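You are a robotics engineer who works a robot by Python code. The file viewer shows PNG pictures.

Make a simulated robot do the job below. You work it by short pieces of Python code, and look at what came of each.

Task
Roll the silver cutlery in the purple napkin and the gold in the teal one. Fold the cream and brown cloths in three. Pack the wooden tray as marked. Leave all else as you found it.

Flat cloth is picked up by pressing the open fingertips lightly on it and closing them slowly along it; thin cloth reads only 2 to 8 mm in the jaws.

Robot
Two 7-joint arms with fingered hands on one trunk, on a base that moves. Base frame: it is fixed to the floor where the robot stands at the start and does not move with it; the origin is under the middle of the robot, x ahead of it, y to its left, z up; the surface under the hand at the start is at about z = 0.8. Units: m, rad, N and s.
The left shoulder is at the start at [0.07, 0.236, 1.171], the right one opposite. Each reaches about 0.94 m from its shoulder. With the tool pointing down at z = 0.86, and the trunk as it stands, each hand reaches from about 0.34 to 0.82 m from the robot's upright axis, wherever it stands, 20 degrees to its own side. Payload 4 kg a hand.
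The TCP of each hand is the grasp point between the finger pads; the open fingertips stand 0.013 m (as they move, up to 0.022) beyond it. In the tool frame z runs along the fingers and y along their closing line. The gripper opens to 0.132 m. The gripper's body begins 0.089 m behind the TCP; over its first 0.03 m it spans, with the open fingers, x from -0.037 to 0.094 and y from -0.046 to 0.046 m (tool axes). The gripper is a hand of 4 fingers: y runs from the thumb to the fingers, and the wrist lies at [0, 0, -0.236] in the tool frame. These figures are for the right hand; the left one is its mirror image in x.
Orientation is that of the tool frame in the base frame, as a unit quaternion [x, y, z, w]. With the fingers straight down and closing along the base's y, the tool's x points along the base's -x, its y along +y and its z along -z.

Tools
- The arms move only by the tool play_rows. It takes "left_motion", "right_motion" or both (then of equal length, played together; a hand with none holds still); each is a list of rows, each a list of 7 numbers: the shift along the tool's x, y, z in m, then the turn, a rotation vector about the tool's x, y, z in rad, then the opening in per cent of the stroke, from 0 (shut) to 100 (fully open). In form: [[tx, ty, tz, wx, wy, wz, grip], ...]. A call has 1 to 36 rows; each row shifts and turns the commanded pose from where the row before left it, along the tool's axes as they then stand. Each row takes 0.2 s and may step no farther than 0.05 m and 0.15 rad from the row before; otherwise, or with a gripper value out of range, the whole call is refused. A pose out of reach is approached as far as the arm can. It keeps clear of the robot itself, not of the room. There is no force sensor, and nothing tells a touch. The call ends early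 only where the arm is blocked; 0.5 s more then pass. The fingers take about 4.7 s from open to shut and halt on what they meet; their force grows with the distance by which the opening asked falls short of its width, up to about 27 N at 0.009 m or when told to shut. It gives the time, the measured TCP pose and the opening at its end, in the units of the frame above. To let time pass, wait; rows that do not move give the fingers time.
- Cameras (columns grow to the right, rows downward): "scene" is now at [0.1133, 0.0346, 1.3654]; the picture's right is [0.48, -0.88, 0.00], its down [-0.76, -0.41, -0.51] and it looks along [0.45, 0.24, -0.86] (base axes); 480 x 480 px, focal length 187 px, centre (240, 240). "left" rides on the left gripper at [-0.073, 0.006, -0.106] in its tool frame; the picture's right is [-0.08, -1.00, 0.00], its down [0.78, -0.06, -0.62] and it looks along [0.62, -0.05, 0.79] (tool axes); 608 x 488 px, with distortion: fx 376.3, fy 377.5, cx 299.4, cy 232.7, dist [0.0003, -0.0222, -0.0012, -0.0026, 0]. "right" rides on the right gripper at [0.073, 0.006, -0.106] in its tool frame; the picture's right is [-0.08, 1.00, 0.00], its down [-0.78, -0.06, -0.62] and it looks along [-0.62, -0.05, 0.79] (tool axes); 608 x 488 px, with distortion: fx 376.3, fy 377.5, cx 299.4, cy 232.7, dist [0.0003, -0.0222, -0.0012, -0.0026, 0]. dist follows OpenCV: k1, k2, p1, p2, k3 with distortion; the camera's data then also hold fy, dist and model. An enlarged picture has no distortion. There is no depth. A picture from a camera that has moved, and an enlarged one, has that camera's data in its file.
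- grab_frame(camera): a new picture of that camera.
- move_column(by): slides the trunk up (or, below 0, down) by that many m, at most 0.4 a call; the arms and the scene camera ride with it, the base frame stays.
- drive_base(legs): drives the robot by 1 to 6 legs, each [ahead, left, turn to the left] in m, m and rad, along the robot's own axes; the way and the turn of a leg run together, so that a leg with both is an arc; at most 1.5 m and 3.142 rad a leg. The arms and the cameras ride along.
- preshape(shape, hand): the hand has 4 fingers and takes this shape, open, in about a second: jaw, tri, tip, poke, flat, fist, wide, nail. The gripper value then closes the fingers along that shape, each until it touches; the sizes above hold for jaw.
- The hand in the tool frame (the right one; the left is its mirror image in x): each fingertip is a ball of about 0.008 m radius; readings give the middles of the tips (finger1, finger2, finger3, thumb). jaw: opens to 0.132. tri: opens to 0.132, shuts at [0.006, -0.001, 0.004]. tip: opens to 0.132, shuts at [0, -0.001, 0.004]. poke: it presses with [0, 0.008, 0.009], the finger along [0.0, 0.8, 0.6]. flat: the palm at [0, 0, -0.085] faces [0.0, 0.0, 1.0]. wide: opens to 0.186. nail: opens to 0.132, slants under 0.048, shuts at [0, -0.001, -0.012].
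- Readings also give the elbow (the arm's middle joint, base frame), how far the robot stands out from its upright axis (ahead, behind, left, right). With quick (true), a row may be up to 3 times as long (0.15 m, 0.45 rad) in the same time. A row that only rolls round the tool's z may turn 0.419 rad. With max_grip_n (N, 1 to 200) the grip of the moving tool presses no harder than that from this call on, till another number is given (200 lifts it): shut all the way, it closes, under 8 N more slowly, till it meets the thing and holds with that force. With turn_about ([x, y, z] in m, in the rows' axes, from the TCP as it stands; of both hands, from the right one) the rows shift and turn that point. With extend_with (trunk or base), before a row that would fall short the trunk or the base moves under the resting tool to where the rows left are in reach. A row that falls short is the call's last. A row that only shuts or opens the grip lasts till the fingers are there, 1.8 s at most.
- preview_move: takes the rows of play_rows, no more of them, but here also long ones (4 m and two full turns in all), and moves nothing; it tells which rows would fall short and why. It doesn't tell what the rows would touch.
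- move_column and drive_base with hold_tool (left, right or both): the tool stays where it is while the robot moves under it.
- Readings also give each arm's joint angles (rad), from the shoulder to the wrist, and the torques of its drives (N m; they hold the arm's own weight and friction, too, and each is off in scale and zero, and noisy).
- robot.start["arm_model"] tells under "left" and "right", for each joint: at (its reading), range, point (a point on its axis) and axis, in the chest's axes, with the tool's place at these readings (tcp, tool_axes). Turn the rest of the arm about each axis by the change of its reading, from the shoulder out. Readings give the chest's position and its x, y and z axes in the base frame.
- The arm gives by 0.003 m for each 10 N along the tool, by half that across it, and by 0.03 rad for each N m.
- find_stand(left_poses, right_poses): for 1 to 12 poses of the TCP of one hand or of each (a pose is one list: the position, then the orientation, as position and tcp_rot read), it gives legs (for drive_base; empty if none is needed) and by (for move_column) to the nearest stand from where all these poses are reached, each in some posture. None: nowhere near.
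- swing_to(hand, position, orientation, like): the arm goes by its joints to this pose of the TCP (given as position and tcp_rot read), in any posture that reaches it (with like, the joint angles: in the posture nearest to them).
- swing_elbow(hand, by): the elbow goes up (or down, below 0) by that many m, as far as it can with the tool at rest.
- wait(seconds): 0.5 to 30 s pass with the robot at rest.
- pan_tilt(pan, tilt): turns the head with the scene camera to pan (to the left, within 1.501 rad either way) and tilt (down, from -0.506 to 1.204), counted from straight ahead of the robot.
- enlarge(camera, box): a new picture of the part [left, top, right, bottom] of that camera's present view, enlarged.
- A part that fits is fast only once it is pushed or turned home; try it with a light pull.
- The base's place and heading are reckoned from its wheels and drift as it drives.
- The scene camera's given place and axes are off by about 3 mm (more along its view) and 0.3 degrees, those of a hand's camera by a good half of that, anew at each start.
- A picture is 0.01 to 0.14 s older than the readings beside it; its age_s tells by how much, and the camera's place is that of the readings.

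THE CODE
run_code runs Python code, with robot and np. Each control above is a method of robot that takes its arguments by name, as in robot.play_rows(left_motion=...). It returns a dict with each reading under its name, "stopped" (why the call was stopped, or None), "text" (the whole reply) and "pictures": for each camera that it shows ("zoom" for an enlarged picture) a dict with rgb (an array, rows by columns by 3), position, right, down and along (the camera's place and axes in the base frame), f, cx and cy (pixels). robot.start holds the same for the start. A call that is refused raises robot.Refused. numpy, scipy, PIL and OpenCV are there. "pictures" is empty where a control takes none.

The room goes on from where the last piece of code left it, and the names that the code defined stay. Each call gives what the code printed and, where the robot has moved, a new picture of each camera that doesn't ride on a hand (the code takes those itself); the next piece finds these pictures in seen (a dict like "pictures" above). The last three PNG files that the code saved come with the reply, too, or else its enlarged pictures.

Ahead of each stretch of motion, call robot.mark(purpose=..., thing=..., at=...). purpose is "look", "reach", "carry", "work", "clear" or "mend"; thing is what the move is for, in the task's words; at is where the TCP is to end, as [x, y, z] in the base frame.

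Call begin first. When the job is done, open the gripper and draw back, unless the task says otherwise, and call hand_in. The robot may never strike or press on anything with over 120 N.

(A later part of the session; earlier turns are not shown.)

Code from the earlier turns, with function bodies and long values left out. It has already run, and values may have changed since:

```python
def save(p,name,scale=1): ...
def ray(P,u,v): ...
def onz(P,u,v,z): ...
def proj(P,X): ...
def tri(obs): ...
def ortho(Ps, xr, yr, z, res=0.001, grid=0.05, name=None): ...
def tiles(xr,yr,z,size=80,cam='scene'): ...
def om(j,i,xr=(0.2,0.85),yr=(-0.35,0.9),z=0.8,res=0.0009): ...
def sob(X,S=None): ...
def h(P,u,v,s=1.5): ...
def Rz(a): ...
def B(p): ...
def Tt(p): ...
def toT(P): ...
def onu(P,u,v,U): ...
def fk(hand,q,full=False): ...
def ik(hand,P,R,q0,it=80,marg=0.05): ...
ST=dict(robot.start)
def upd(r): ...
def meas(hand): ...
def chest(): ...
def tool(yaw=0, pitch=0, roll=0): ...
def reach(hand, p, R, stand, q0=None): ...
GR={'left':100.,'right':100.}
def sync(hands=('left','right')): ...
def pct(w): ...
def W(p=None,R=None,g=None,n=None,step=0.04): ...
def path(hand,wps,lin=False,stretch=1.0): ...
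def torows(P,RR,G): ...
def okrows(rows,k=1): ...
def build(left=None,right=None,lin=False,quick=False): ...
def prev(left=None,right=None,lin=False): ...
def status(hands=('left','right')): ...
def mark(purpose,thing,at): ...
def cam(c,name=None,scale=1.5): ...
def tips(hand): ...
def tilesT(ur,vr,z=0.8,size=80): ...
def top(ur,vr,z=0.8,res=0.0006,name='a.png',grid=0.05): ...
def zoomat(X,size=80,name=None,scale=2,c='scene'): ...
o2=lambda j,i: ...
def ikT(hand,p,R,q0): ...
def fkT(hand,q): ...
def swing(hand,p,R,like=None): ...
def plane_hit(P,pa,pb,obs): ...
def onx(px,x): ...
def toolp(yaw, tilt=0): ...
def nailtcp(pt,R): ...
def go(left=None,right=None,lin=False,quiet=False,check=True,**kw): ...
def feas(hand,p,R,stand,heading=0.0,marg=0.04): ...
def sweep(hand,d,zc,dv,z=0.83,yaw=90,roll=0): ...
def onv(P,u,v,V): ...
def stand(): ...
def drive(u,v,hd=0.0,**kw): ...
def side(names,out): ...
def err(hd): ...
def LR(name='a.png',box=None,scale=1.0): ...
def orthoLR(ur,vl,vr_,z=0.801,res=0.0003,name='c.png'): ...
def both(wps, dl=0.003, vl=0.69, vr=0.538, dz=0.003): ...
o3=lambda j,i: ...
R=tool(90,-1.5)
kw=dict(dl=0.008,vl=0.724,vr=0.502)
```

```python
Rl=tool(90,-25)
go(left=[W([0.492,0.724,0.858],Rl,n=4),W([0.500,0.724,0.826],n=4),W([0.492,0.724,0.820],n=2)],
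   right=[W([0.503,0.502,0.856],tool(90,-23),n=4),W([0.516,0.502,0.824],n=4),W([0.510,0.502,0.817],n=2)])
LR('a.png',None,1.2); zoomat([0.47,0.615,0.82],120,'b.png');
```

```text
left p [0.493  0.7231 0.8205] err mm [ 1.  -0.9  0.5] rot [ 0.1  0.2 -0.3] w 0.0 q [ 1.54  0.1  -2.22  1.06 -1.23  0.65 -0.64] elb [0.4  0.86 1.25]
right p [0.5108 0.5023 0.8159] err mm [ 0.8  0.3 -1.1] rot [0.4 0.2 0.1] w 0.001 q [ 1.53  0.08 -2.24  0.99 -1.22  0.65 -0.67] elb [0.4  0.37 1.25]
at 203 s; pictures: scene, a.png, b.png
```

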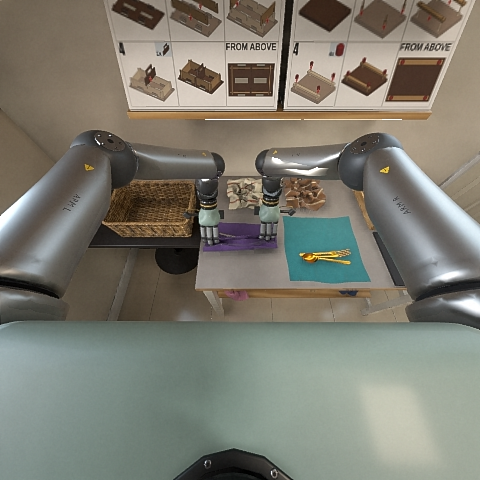

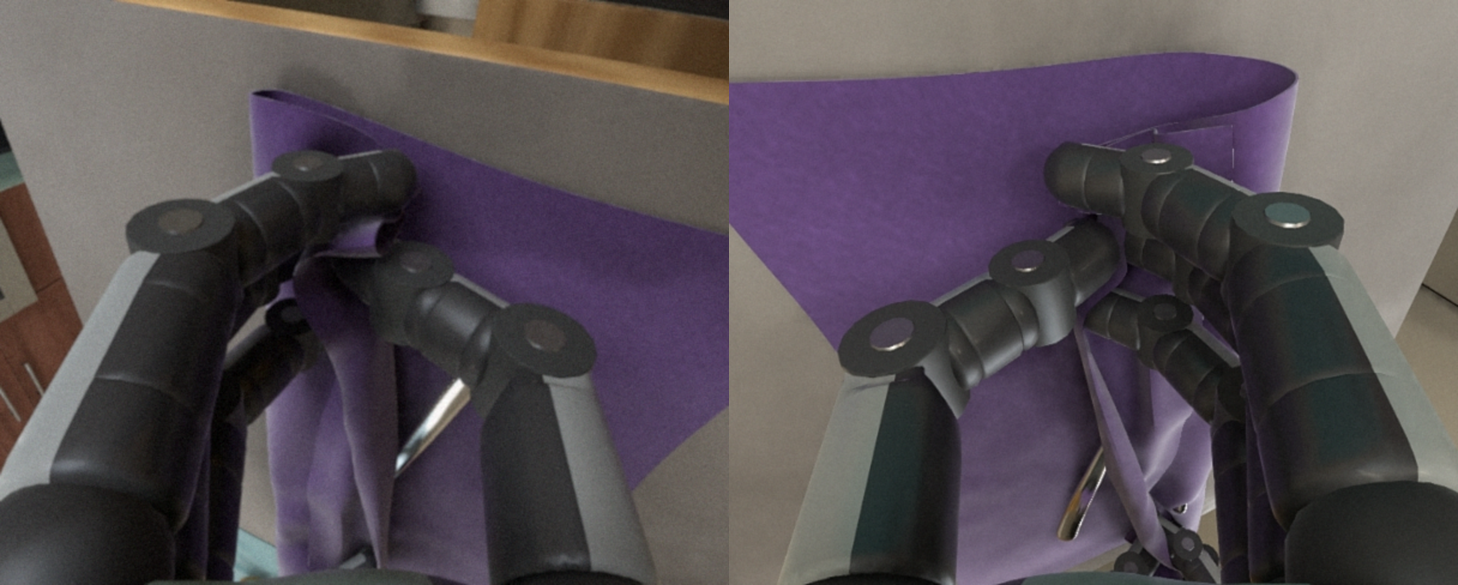

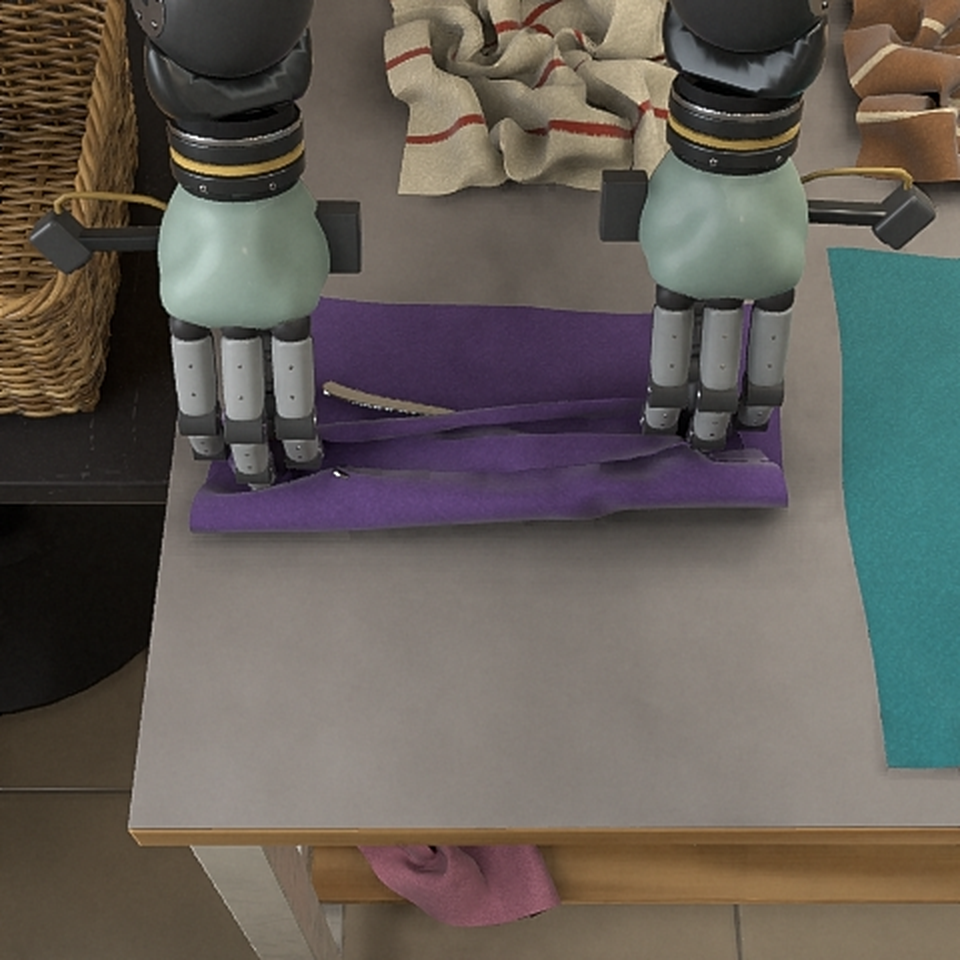

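```python
ZS=zoomat([0.47,0.615,0.82],120); Rc=cam('right'); Lc=cam('left')
print('fork end',tri([h(ZS,326,386,2),h(Rc,1068-729,538,1.2)]))
print('poke',tri([h(ZS,338,473,2),h(Rc,1182-729,508,1.2)]))
save(toT(robot.enlarge(camera='right',box=[240,300,440,480])['pictures']['zoom']),'a.png',1.5)
save(toT(robot.enlarge(camera='left',box=[200,290,420,480])['pictures']['zoom']),'b.png',1.5)
print(tips('left').round(3),tips('right').round(3))
```

```text
fork end (array([0.53531377, 0.69912683, 0.80473885]), [0.0030743691705284754, 0.003074369170528348])
poke (array([0.47270865, 0.6876842 , 0.82179827]), [0.003200709785390841, 0.0032007097853909445])
[[0.497 0.747 0.819]
 [0.477 0.724 0.821]
 [0.492 0.699 0.818]
 [0.494 0.723 0.819]] [[0.512 0.479 0.814]
 [0.496 0.503 0.816]
 [0.508 0.525 0.814]
 [0.511 0.502 0.816]]
at 203 s; pictures: a.png, b.png
```

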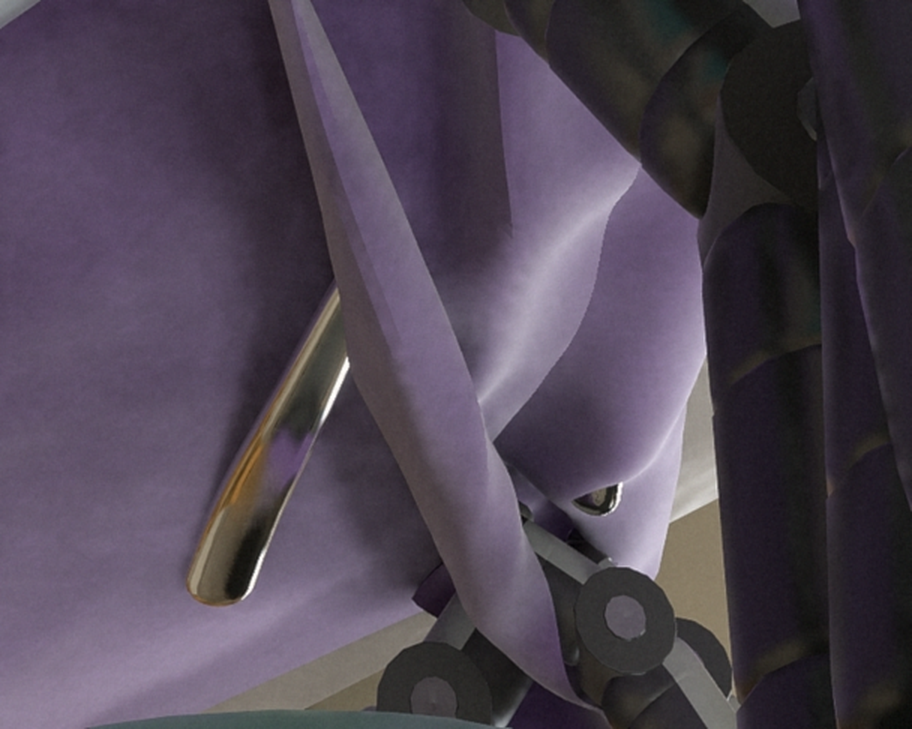

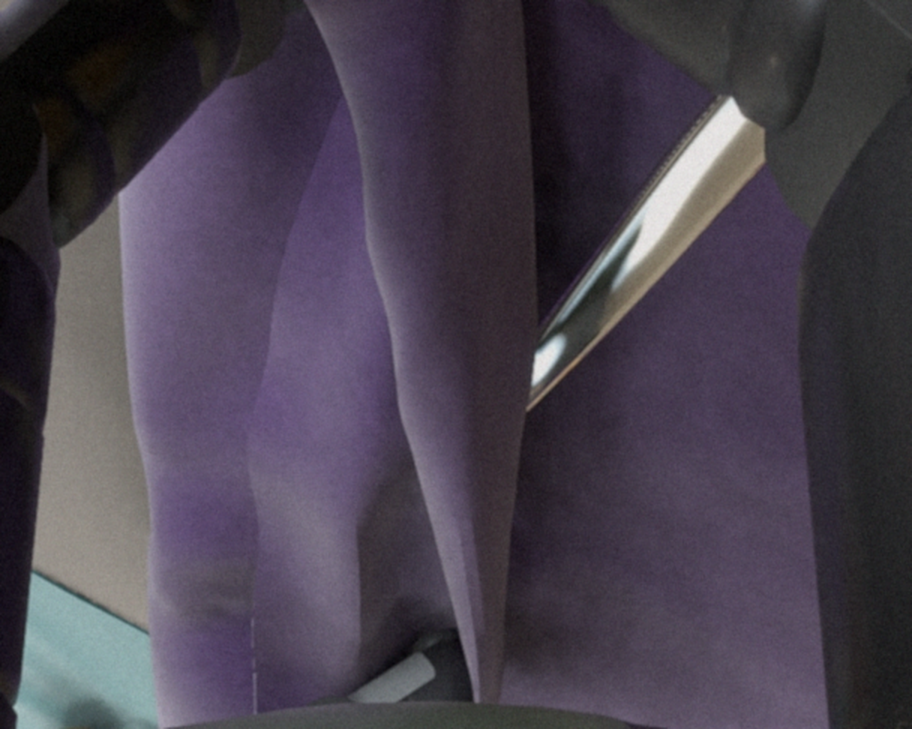

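```python
go(left=[W([0.495,0.724,0.824],g=pct(0.02),n=4),W([0.50,0.72,0.86],tool(90,-18),pct(0.04),n=4),W([0.49,0.68,0.88],tool(90,0),pct(0.07),n=6)],
   right=[W([0.513,0.502,0.822],g=pct(0.02),n=4),W([0.515,0.506,0.858],tool(90,-16),pct(0.04),n=4),W([0.49,0.545,0.878],tool(90,0),pct(0.07),n=6)],max_grip_n=200)
LR('a.png',None,1.2); zoomat([0.47,0.615,0.82],110,'b.png');
orthoLR((0.40,0.64),(0.50,0.78),(0.45,0.73),z=0.812,res=0.0004,name='c.png');
```

```text
left p [0.4901 0.6801 0.8807] err mm [0.1 0.1 0.7] rot [0.2 0.2 0. ] w 0.0593 q [ 1.71  0.28 -2.05  1.69 -1.13  0.08 -0.18] elb [0.4  0.92 1.32]
right p [0.4896 0.5446 0.8767] err mm [-0.4 -0.4 -1.3] rot [ 0.   0.2 -0.1] w 0.0601 q [ 1.7   0.29 -2.04  1.69 -1.13  0.07 -0.19] elb [0.39 0.31 1.31]
at 207 s; pictures: scene, a.png, b.png, c.png
```

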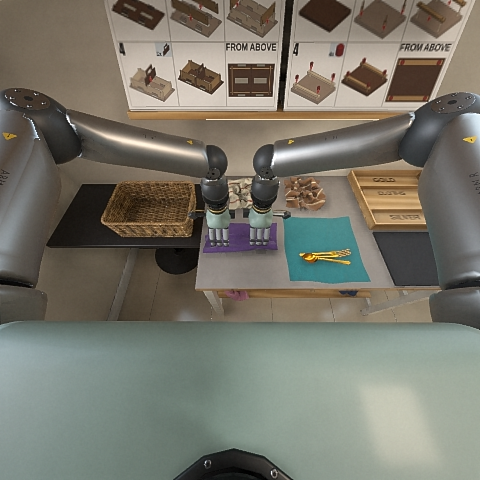

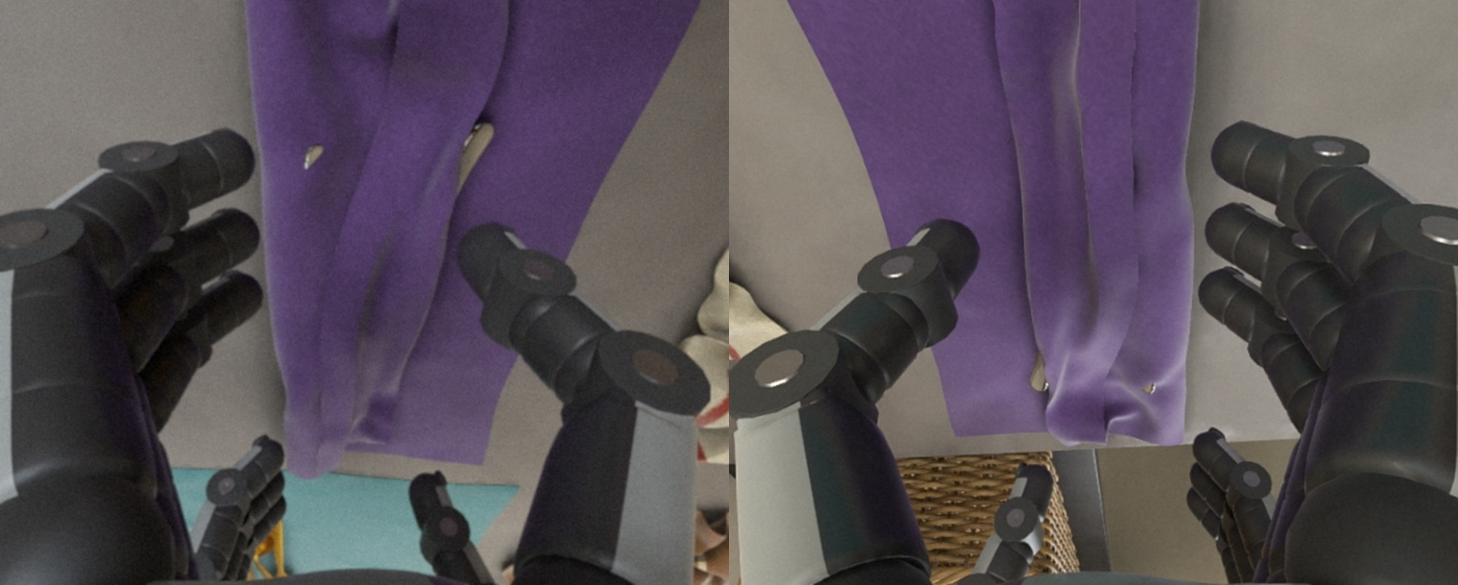

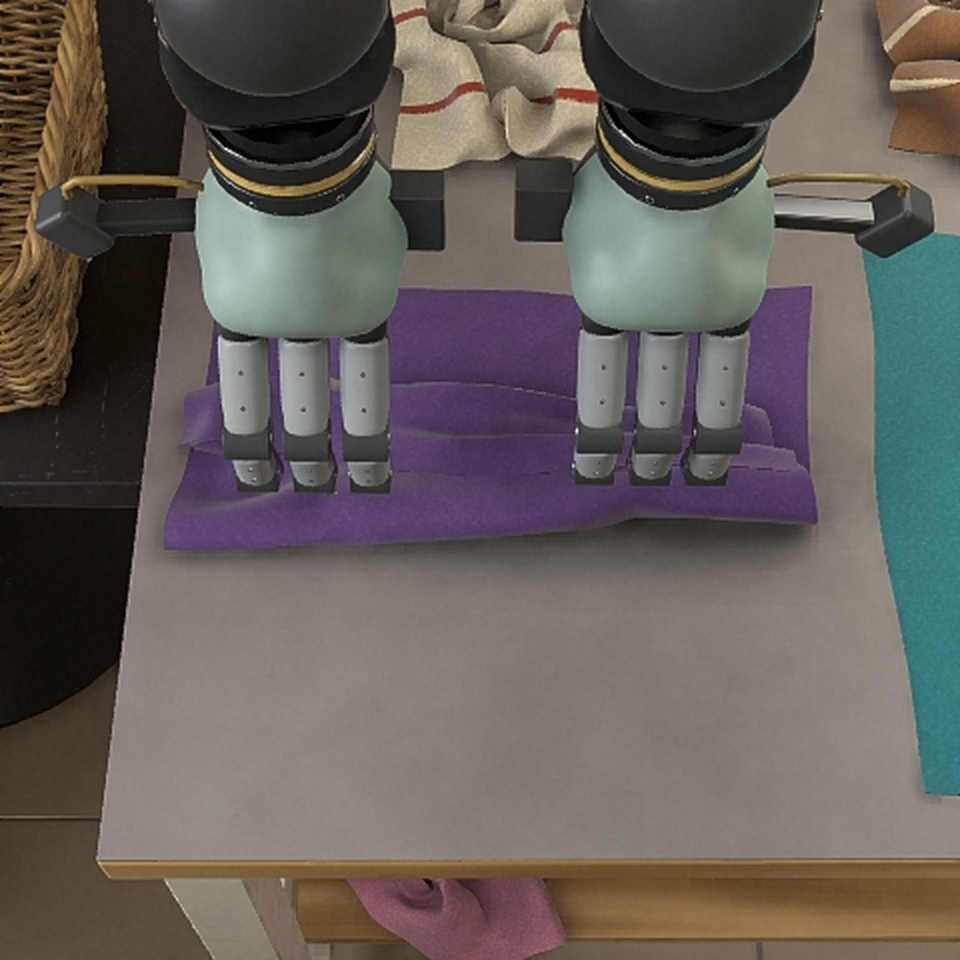

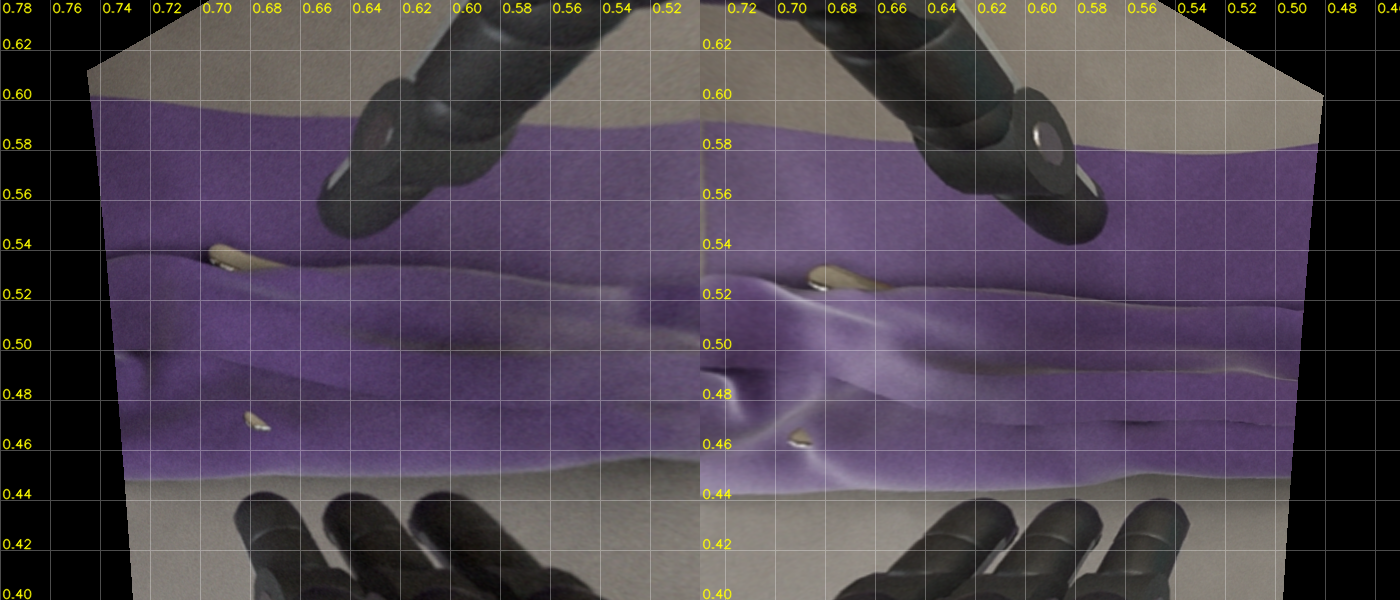

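```python
mark('work','purple napkin',[0.46,0.615,0.818])
R=tool(90,0)
wl,wr=0.102,0.088
fl,fr=0.438,0.436   # finger centres stay here
ul=lambda w: fl+w/2+0.008; ur=lambda w: fr+w/2+0.008
go(left=[W([ul(wl),0.676,0.85],R,pct(wl),n=7),W([ul(wl),0.676,0.8195],n=3)],right=[W([ur(wr),0.548,0.848],R,pct(wr),n=7),W([ur(wr),0.548,0.8170],n=3)])
print(tips('left').round(3),tips('right').round(3))
LR('a.png',None,1.2)
go(left=[W([ul(0.045),0.676,0.8195],g=pct(0.045),n=12)],right=[W([ur(0.05),0.548,0.8170],g=pct(0.05),n=12)],max_grip_n=12)
print(tips('left').round(3),tips('right').round(3))
LR('b.png',None,1.2); zoomat([0.47,0.615,0.82],110,'c.png');
```

```text
left p [0.4968 0.6754 0.8199] err mm [-0.2 -0.6  0.4] rot [0.2 0.3 0. ] w 0.1025 q [ 1.59  0.23 -2.09  1.56 -1.06  0.03 -0.24] elb [0.4  0.9  1.27]
right p [0.4878 0.5476 0.8156] err mm [-0.2 -0.4 -1.4] rot [ 0.   0.3 -0.1] w 0.0884 q [ 1.58  0.25 -2.09  1.59 -1.06 -0.   -0.23] elb [0.4  0.32 1.27]
[[0.438 0.699 0.814]
 [0.438 0.676 0.814]
 [0.437 0.652 0.815]
 [0.557 0.676 0.815]] [[0.435 0.525 0.81 ]
 [0.436 0.548 0.81 ]
 [0.436 0.571 0.81 ]
 [0.541 0.548 0.811]]
left p [0.4683 0.6757 0.8204] err mm [-0.2 -0.3  0.9] rot [0.2 0.2 0. ] w 0.0472 q [ 1.59  0.26 -2.08  1.67 -1.06 -0.03 -0.17] elb [0.4  0.91 1.27]
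right p [0.4682 0.548  0.8163] err mm [-0.8 -0.  -0.7] rot [ 0.   0.2 -0.1] w 0.0397 q [ 1.58  0.27 -2.08  1.67 -1.06 -0.04 -0.19] elb [0.4  0.31 1.27]
[[0.438 0.699 0.815]
 [0.437 0.676 0.816]
 [0.437 0.653 0.815]
 [0.502 0.676 0.816]] [[0.441 0.524 0.813]
 [0.441 0.549 0.813]
 [0.44  0.572 0.811]
 [0.494 0.548 0.814]]
at 214 s; pictures: scene, a.png, b.png, c.png
```

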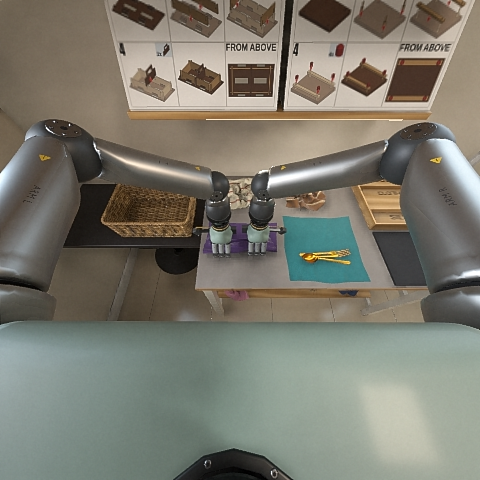

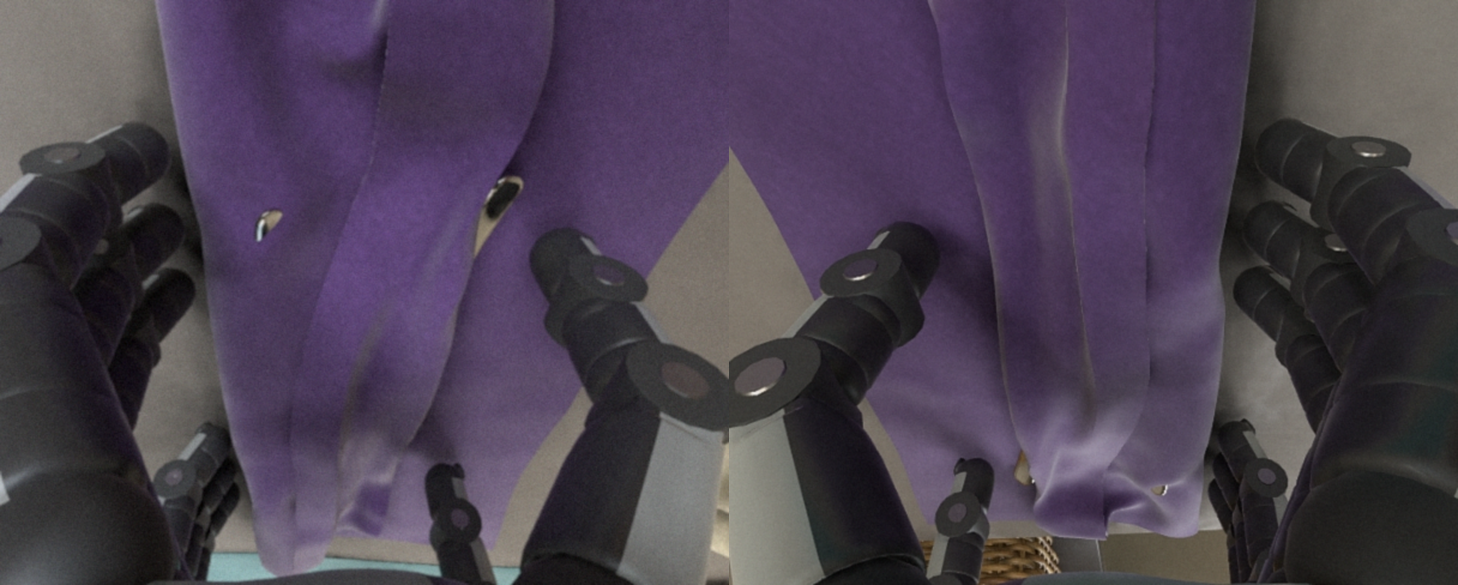

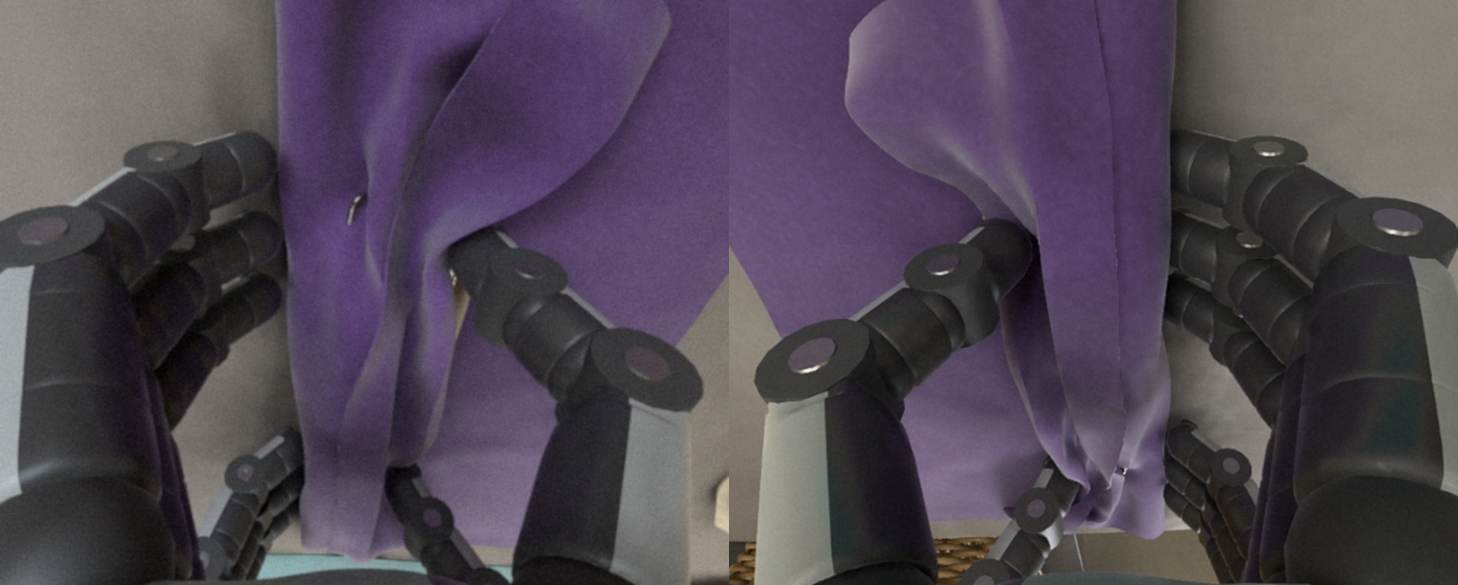

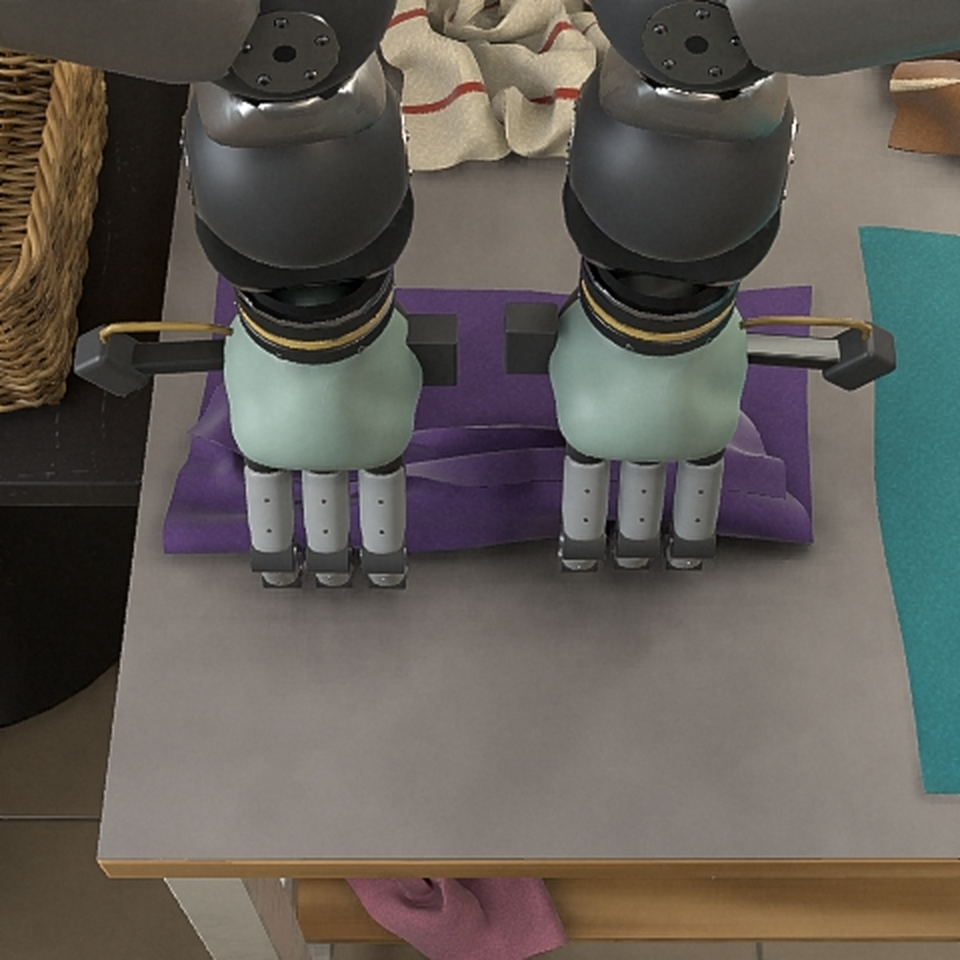

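```python
go(left=[W([0.464,0.676,0.8190],g=pct(0.005),n=9),W(g=0,n=3)],right=[W([0.467,0.548,0.8165],g=pct(0.005),n=9),W(g=0,n=3)],max_grip_n=10)
print(tips('left').round(3),tips('right').round(3))
LR('b.png',None,1.2); LR('a.png',[150,60,450,330],1.2);
```

```text
left p [0.4638 0.6754 0.8198] err mm [-0.2 -0.6  0.8] rot [0.2 0.2 0. ] w 0.0217 q [ 1.59  0.26 -2.08  1.68 -1.07 -0.04 -0.16] elb [0.4  0.91 1.27]
right p [0.4665 0.548  0.8186] err mm [-0.5 -0.   2.1] rot [ 0.2 -0.   0.2] w 0.0242 q [ 1.58  0.27 -2.08  1.68 -1.06 -0.04 -0.19] elb [0.4  0.31 1.27]
[[0.446 0.699 0.815]
 [0.447 0.676 0.816]
 [0.447 0.653 0.815]
 [0.48  0.675 0.818]] [[0.452 0.525 0.814]
 [0.45  0.548 0.815]
 [0.443 0.57  0.813]
 [0.483 0.548 0.818]]
at 220 s; pictures: scene, b.png, a.png
```

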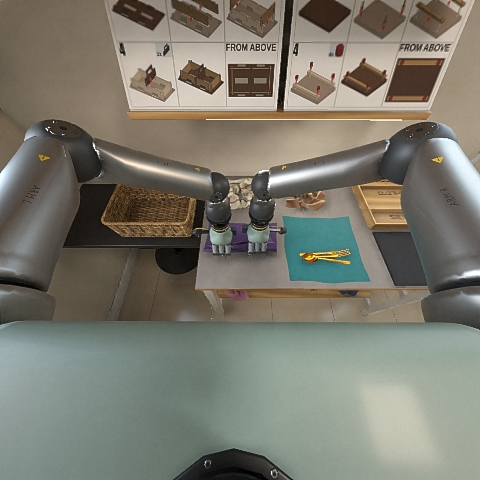

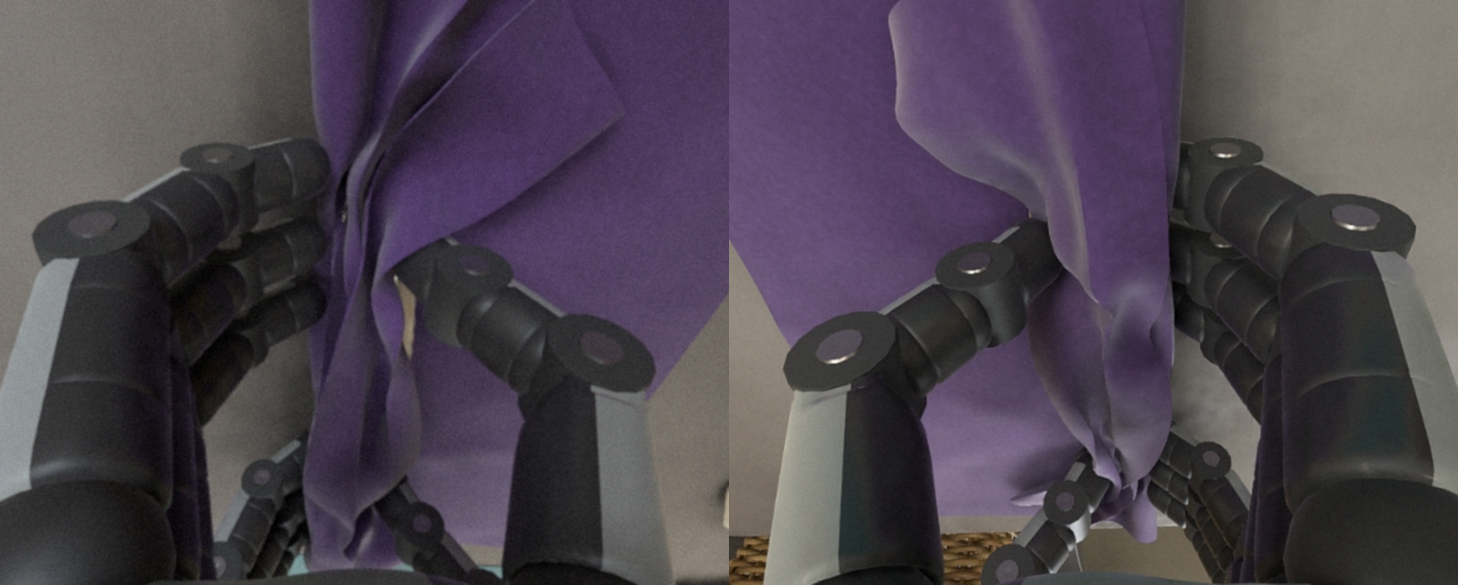

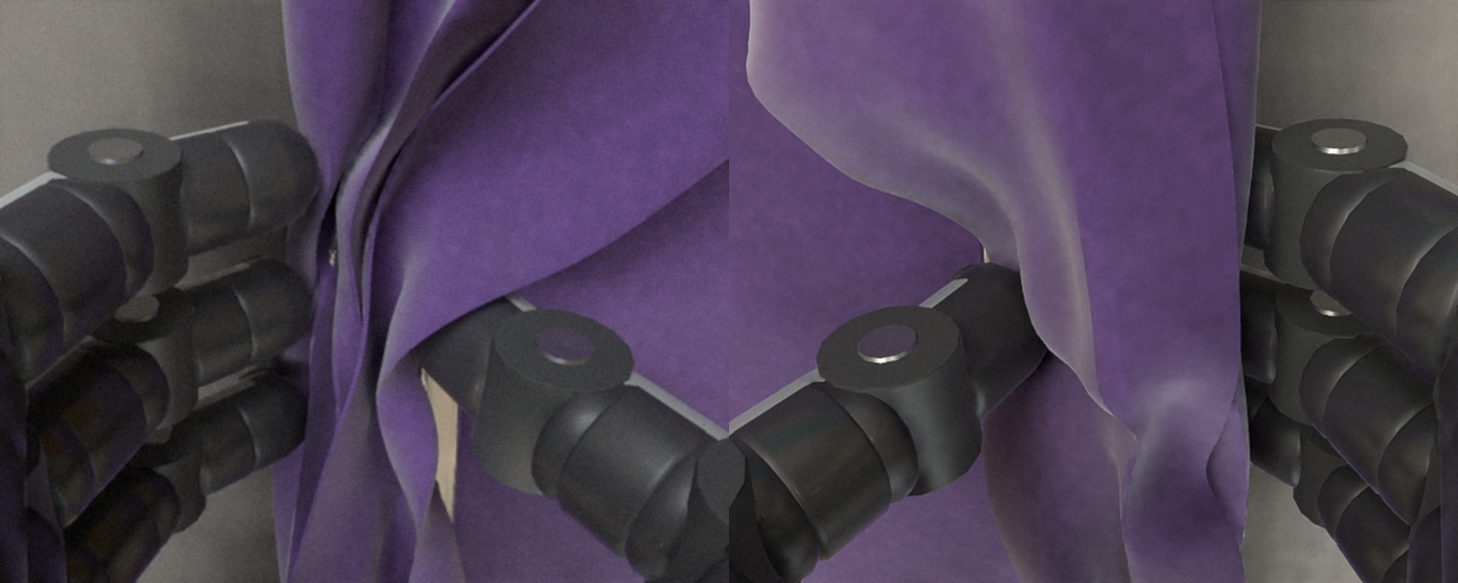

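```python
mark('mend','purple napkin',[0.465,0.615,0.89])
go(left=[W([0.466,0.676,0.821],g=pct(0.04),n=4),W([0.468,0.69,0.86],g=pct(0.05),n=3),W([0.468,0.725,0.895],g=pct(0.05),n=3)],
   right=[W([0.468,0.548,0.819],g=pct(0.045),n=4),W([0.468,0.535,0.858],g=pct(0.05),n=3),W([0.468,0.50,0.893],g=pct(0.05),n=3)],max_grip_n=200)
LR('a.png',None,1.2); zoomat([0.47,0.615,0.82],100,'b.png');
orthoLR((0.40,0.64),(0.50,0.78),(0.45,0.73),z=0.825,res=0.0004,name='c.png');
```

```text
left p [0.4669 0.7245 0.8957] err mm [-1.1 -0.5  0.7] rot [0.  0.2 0. ] w 0.049 q [ 1.75  0.43 -2.05  1.86 -1.14  0.04 -0.17] elb [0.38 0.97 1.33]
right p [0.4666 0.4995 0.8925] err mm [-1.4 -0.5 -0.5] rot [ 0.2  0.2 -0.1] w 0.0497 q [ 1.74  0.44 -2.05  1.85 -1.13  0.04 -0.18] elb [0.38 0.26 1.33]
at 223 s; pictures: scene, a.png, b.png, c.png
```

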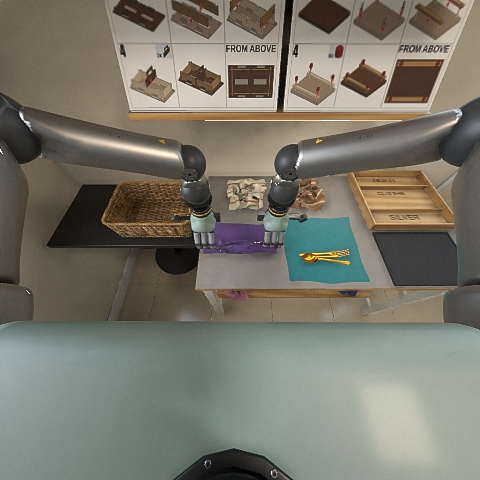

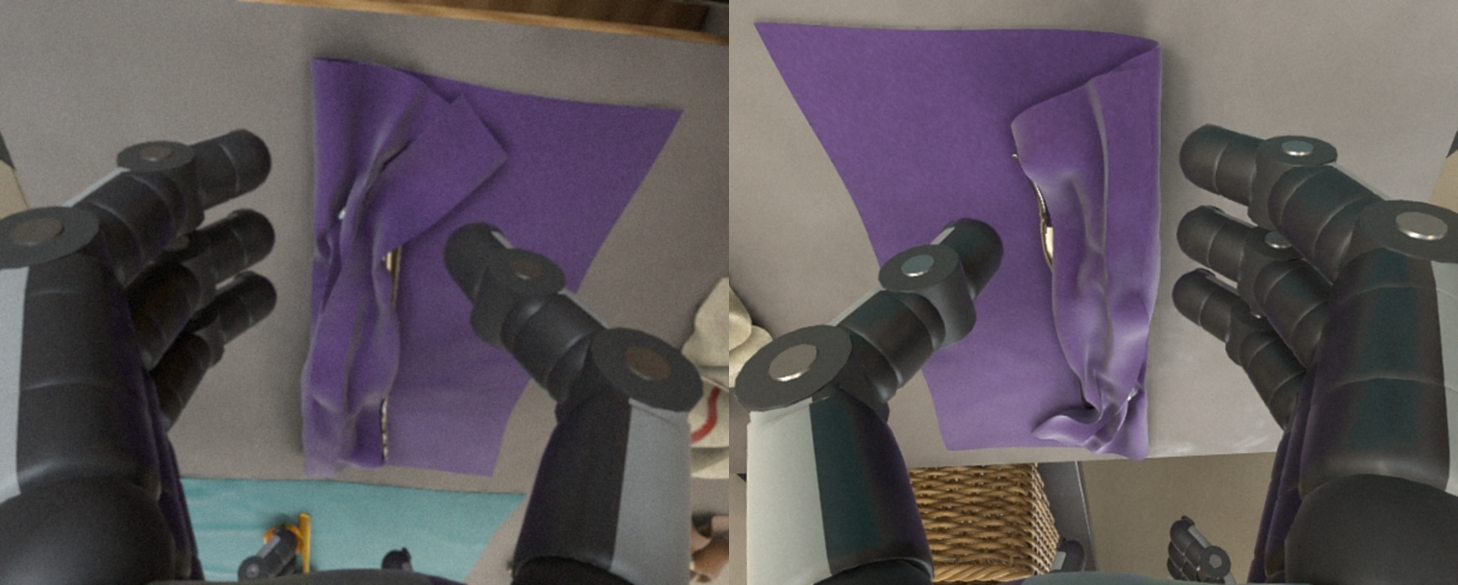

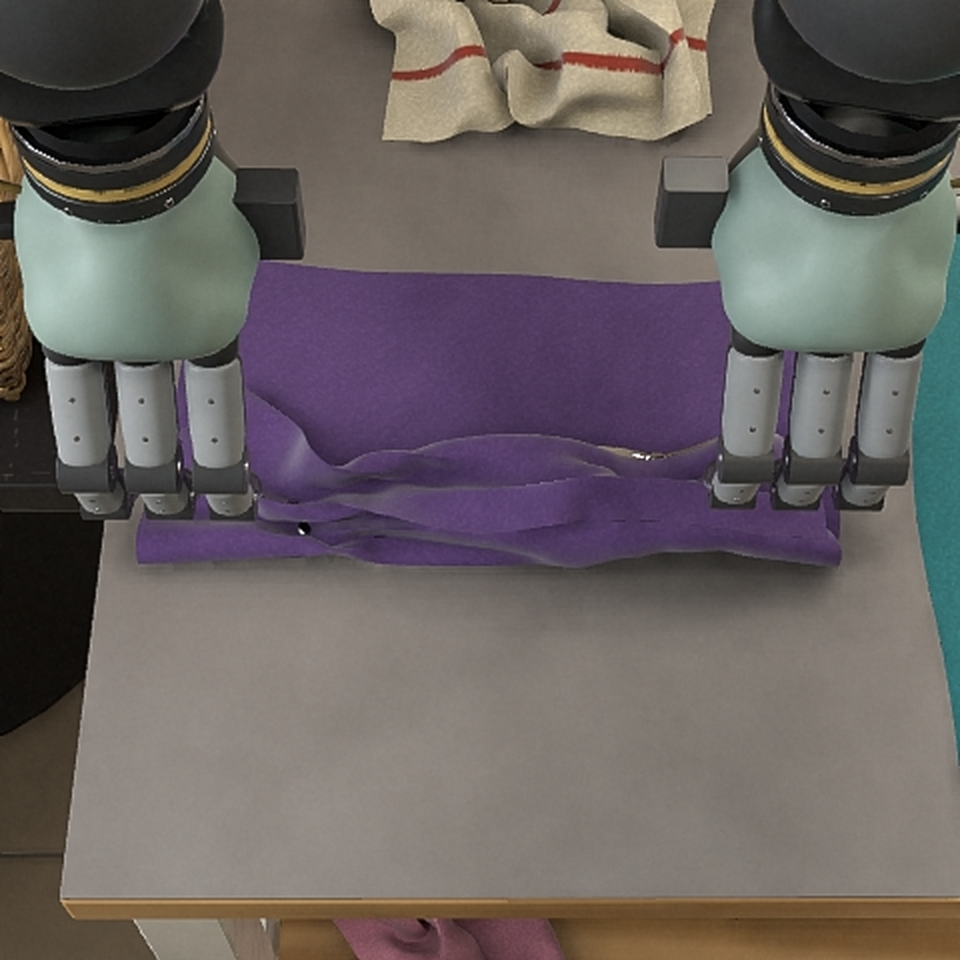

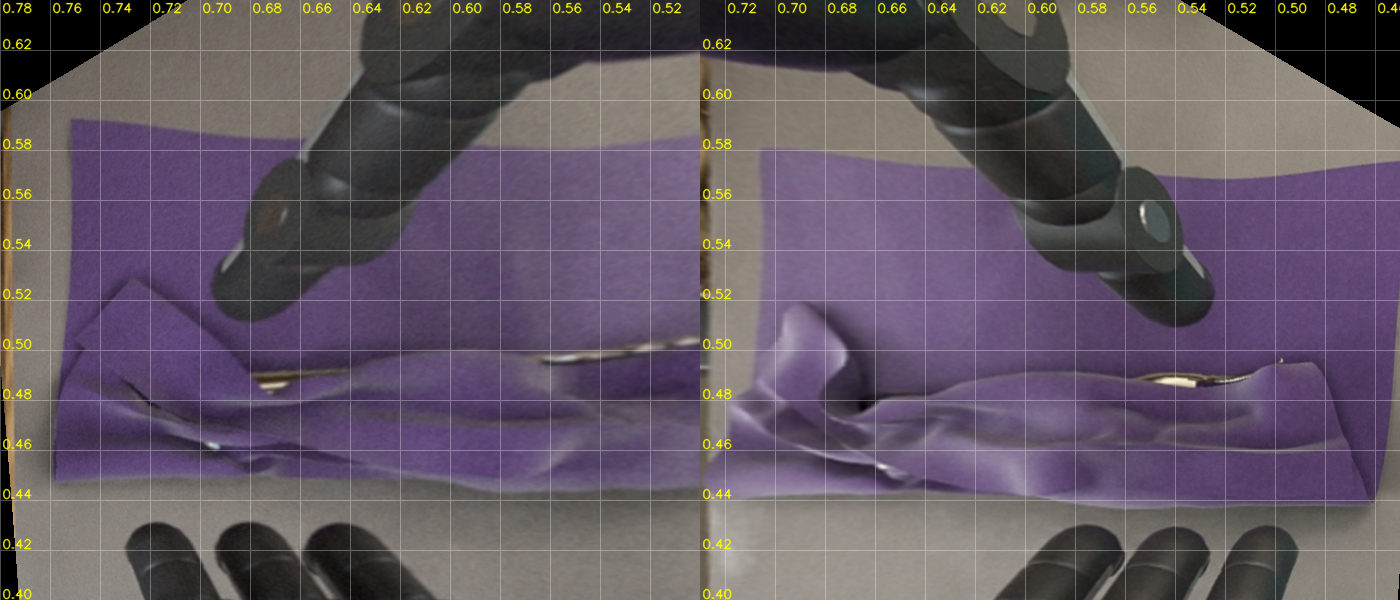

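```python
ZL=toT(robot.enlarge(camera='left',box=[240,30,460,230])['pictures']['zoom']); save(ZL,'t1.png',1.2)
ZR=toT(robot.enlarge(camera='right',box=[190,20,410,220])['pictures']['zoom']); save(ZR,'t2.png',1.2); side(['t1.png','t2.png'],'a.png')
ZL2=toT(robot.enlarge(camera='left',box=[235,310,365,415])['pictures']['zoom']); save(ZL2,'t1.png',1.2)
ZR2=toT(robot.enlarge(camera='right',box=[235,295,365,400])['pictures']['zoom']); save(ZR2,'t2.png',1.2); side(['t1.png','t2.png'],'b.png')
print(ZL['rgb'].shape,ZL2['rgb'].shape)
```

```text
(486, 608, 3) (486, 608, 3)
at 223 s; pictures: a.png, b.png
```

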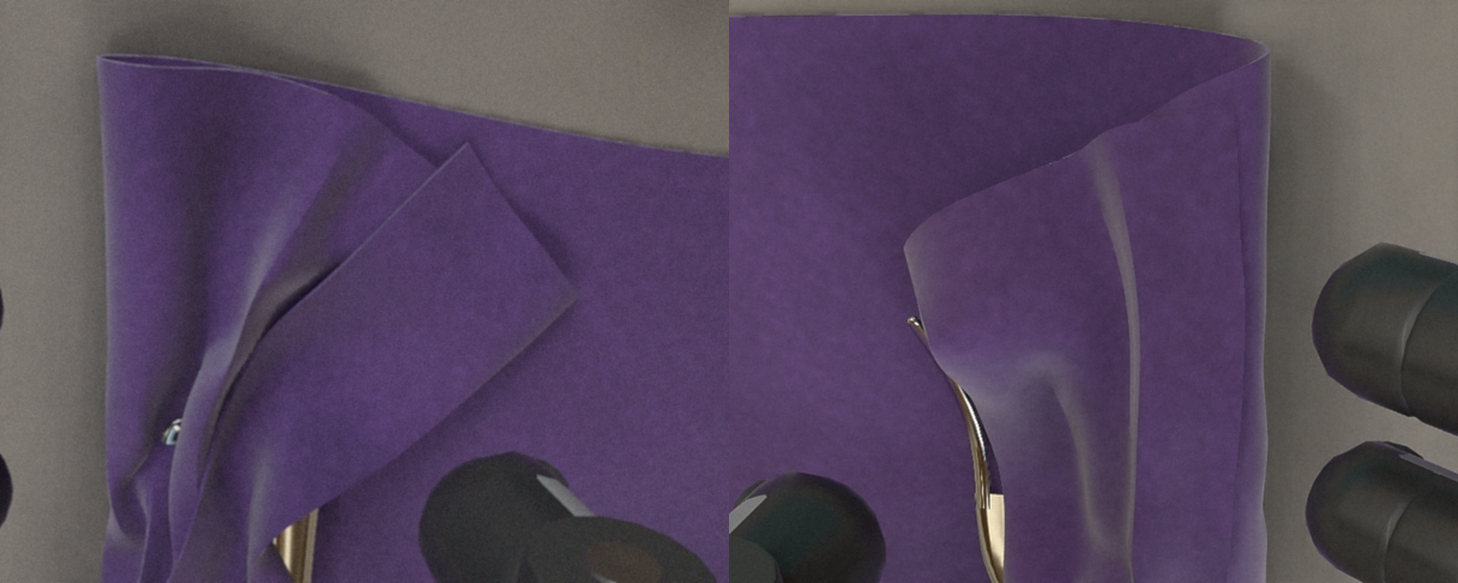

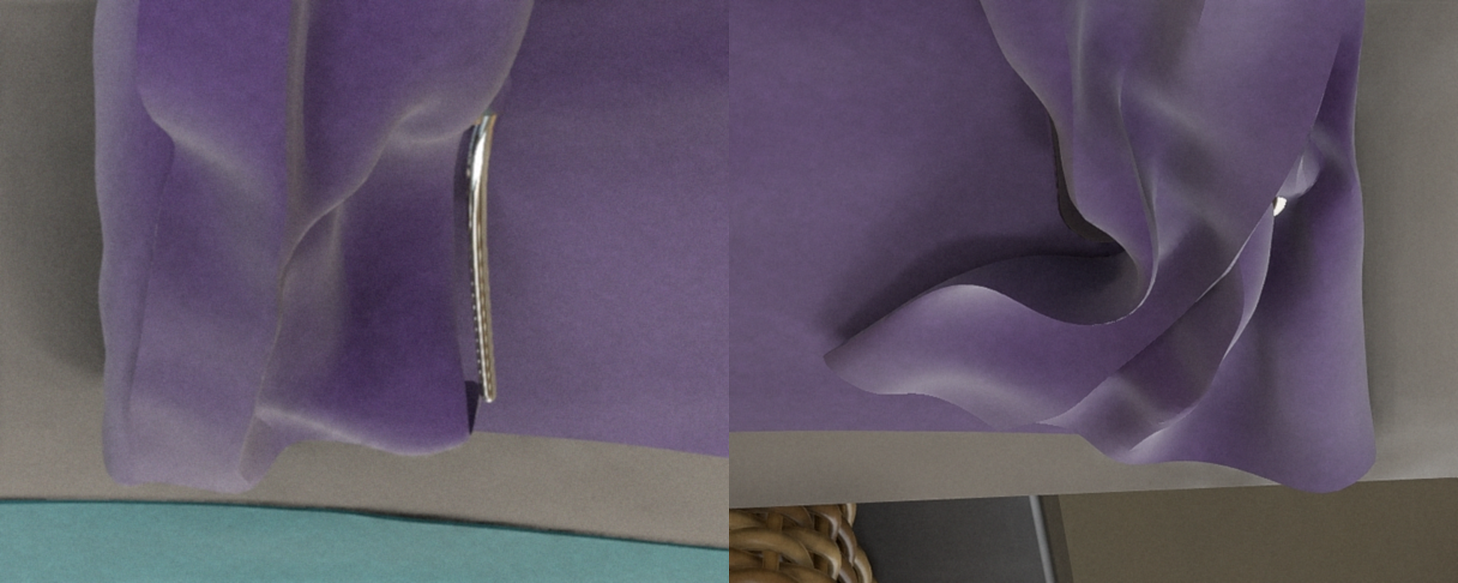

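```python
H=lambda P,u,v,s=1.2: h(P,u-729 if u>729 else u,v,s)
print('R fold end',tri([H(ZR,905,243),H(ZL2,468,432)]))
print('tine',tri([H(ZR,912,320),H(ZL2,488,400)]))
print('R crest end',tri([H(ZR,1100,138),H(ZL2,240,487)]))
print('L fold end',tri([H(ZL,578,293),H(ZR2,826,358)]))
print('L corner',tri([H(ZL,467,143),H(ZR2,1030,428)]))
print('L tunnel',tri([H(ZL,275,540),H(ZR2,1150,300)]))
print('poke',tri([H(ZL,174,430),H(ZR2,1279,206)]))
for z in(0.81,0.82,0.83): print(z,onz(*H(ZR,905,243),z).round(3),onz(*H(ZR,912,320),z).round(3),onz(*H(ZL,578,293),z).round(3),onz(*H(ZL,400,460),z).round(3))
```

```text
R fold end (array([0.49934434, 0.48545485, 0.82425781]), [0.004396659367399808, 0.004396659367399708])
tine (array([0.50065706, 0.49774375, 0.825687  ]), [0.004807940740820461, 0.004807940740820466])
R crest end (array([0.46535346, 0.47087886, 0.82796199]), [0.002527689020939771, 0.002527689020939755])
L fold end (array([0.53108601, 0.72031177, 0.80527979]), [0.005015255065306393, 0.0050152550653064605])
L corner (array([0.50255666, 0.74483093, 0.80419179]), [0.007089492930534709, 0.007089492930534513])
L tunnel (array([0.47741294, 0.67452868, 0.82781549]), [0.005676298061856158, 0.005676298061856111])
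poke (array([0.45737489, 0.68418609, 0.80534383]), [0.004724882184946579, 0.004724882184946634])
0.81 [0.498 0.49  0.81 ] [0.499 0.504 0.81 ] [0.535 0.722 0.81 ] [0.509 0.684 0.81 ]
0.82 [0.496 0.487 0.82 ] [0.497 0.5   0.82 ] [0.531 0.726 0.82 ] [0.506 0.69  0.82 ]
0.83 [0.494 0.483 0.83 ] [0.495 0.495 0.83 ] [0.527 0.729 0.83 ] [0.504 0.695 0.83 ]
at 223 s; pictures: none, as the robot has not moved
```

```python
upd(robot.preshape(shape='tip',hand='left')); upd(robot.preshape(shape='tip',hand='right')); GR['left']=GR['right']=100.
def bythumb(T,R,w): return np.array(T,float)-R@np.array([0,-(w/2+0.009),0.003])
def byfinger(F,R,w): return np.array(F,float)-R@np.array([0,(w/2+0.008),0.005])
Rl=toolp(48,20); Rr=toolp(0,33)
Tl=np.array([0.530,0.692,0.8158]); Tr=np.array([0.468,0.450,0.8145])
mark('mend','purple napkin',[0.48,0.6,0.83])
go(left=[W(bythumb(Tl+[0,0,0.06],Rl,0.04),Rl,pct(0.06),n=14),W(bythumb(Tl+[0,0,0.02],Rl,0.04),Rl,pct(0.04),n=5)],
   right=[W(bythumb(Tr+[0,0,0.06],Rr,0.04),Rr,pct(0.06),n=14),W(bythumb(Tr+[0,0,0.02],Rr,0.04),Rr,pct(0.04),n=5)])
print(ST['left_fingertips'],ST['right_fingertips']); print(tips('left').round(3),tips('right').round(3))
LR('a.png',None,1.2); zoomat([0.47,0.615,0.82],110,'b.png');
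```

```text
left p [0.5098 0.7088 0.8494] err mm [-0.7 -0.8  0.9] rot [ 0.  -0.   0.3] w 0.0398 q [ 1.67 -0.04 -2.32  1.17 -1.23  0.53 -1.14] elb [0.4  0.81 1.3 ]
right p [0.4673 0.4729 0.8516] err mm [-0.7  0.2 -1.2] rot [ 0.3 -0.2  0.1] w 0.0397 q [ 1.35  0.94 -1.79  1.82 -0.77  0.16  0.84] elb [0.28 0.12 1.23]
[[-0.0227, 0.1017, -0.0115], [0.0, 0.028, 0.0048], [0.0227, 0.1002, -0.0103], [0.0004, -0.0292, 0.0041]] [[0.0228, 0.1001, -0.0093], [0.0007, 0.0286, 0.0047], [-0.0231, 0.1016, -0.0117], [-0.0006, -0.0295, 0.0028]]
[[0.457 0.787 0.895]
 [0.489 0.727 0.854]
 [0.427 0.752 0.893]
 [0.529 0.691 0.836]] [[0.444 0.551 0.914]
 [0.466 0.499 0.863]
 [0.49  0.551 0.917]
 [0.468 0.45  0.833]]
at 230 s; pictures: scene, a.png, b.png
```

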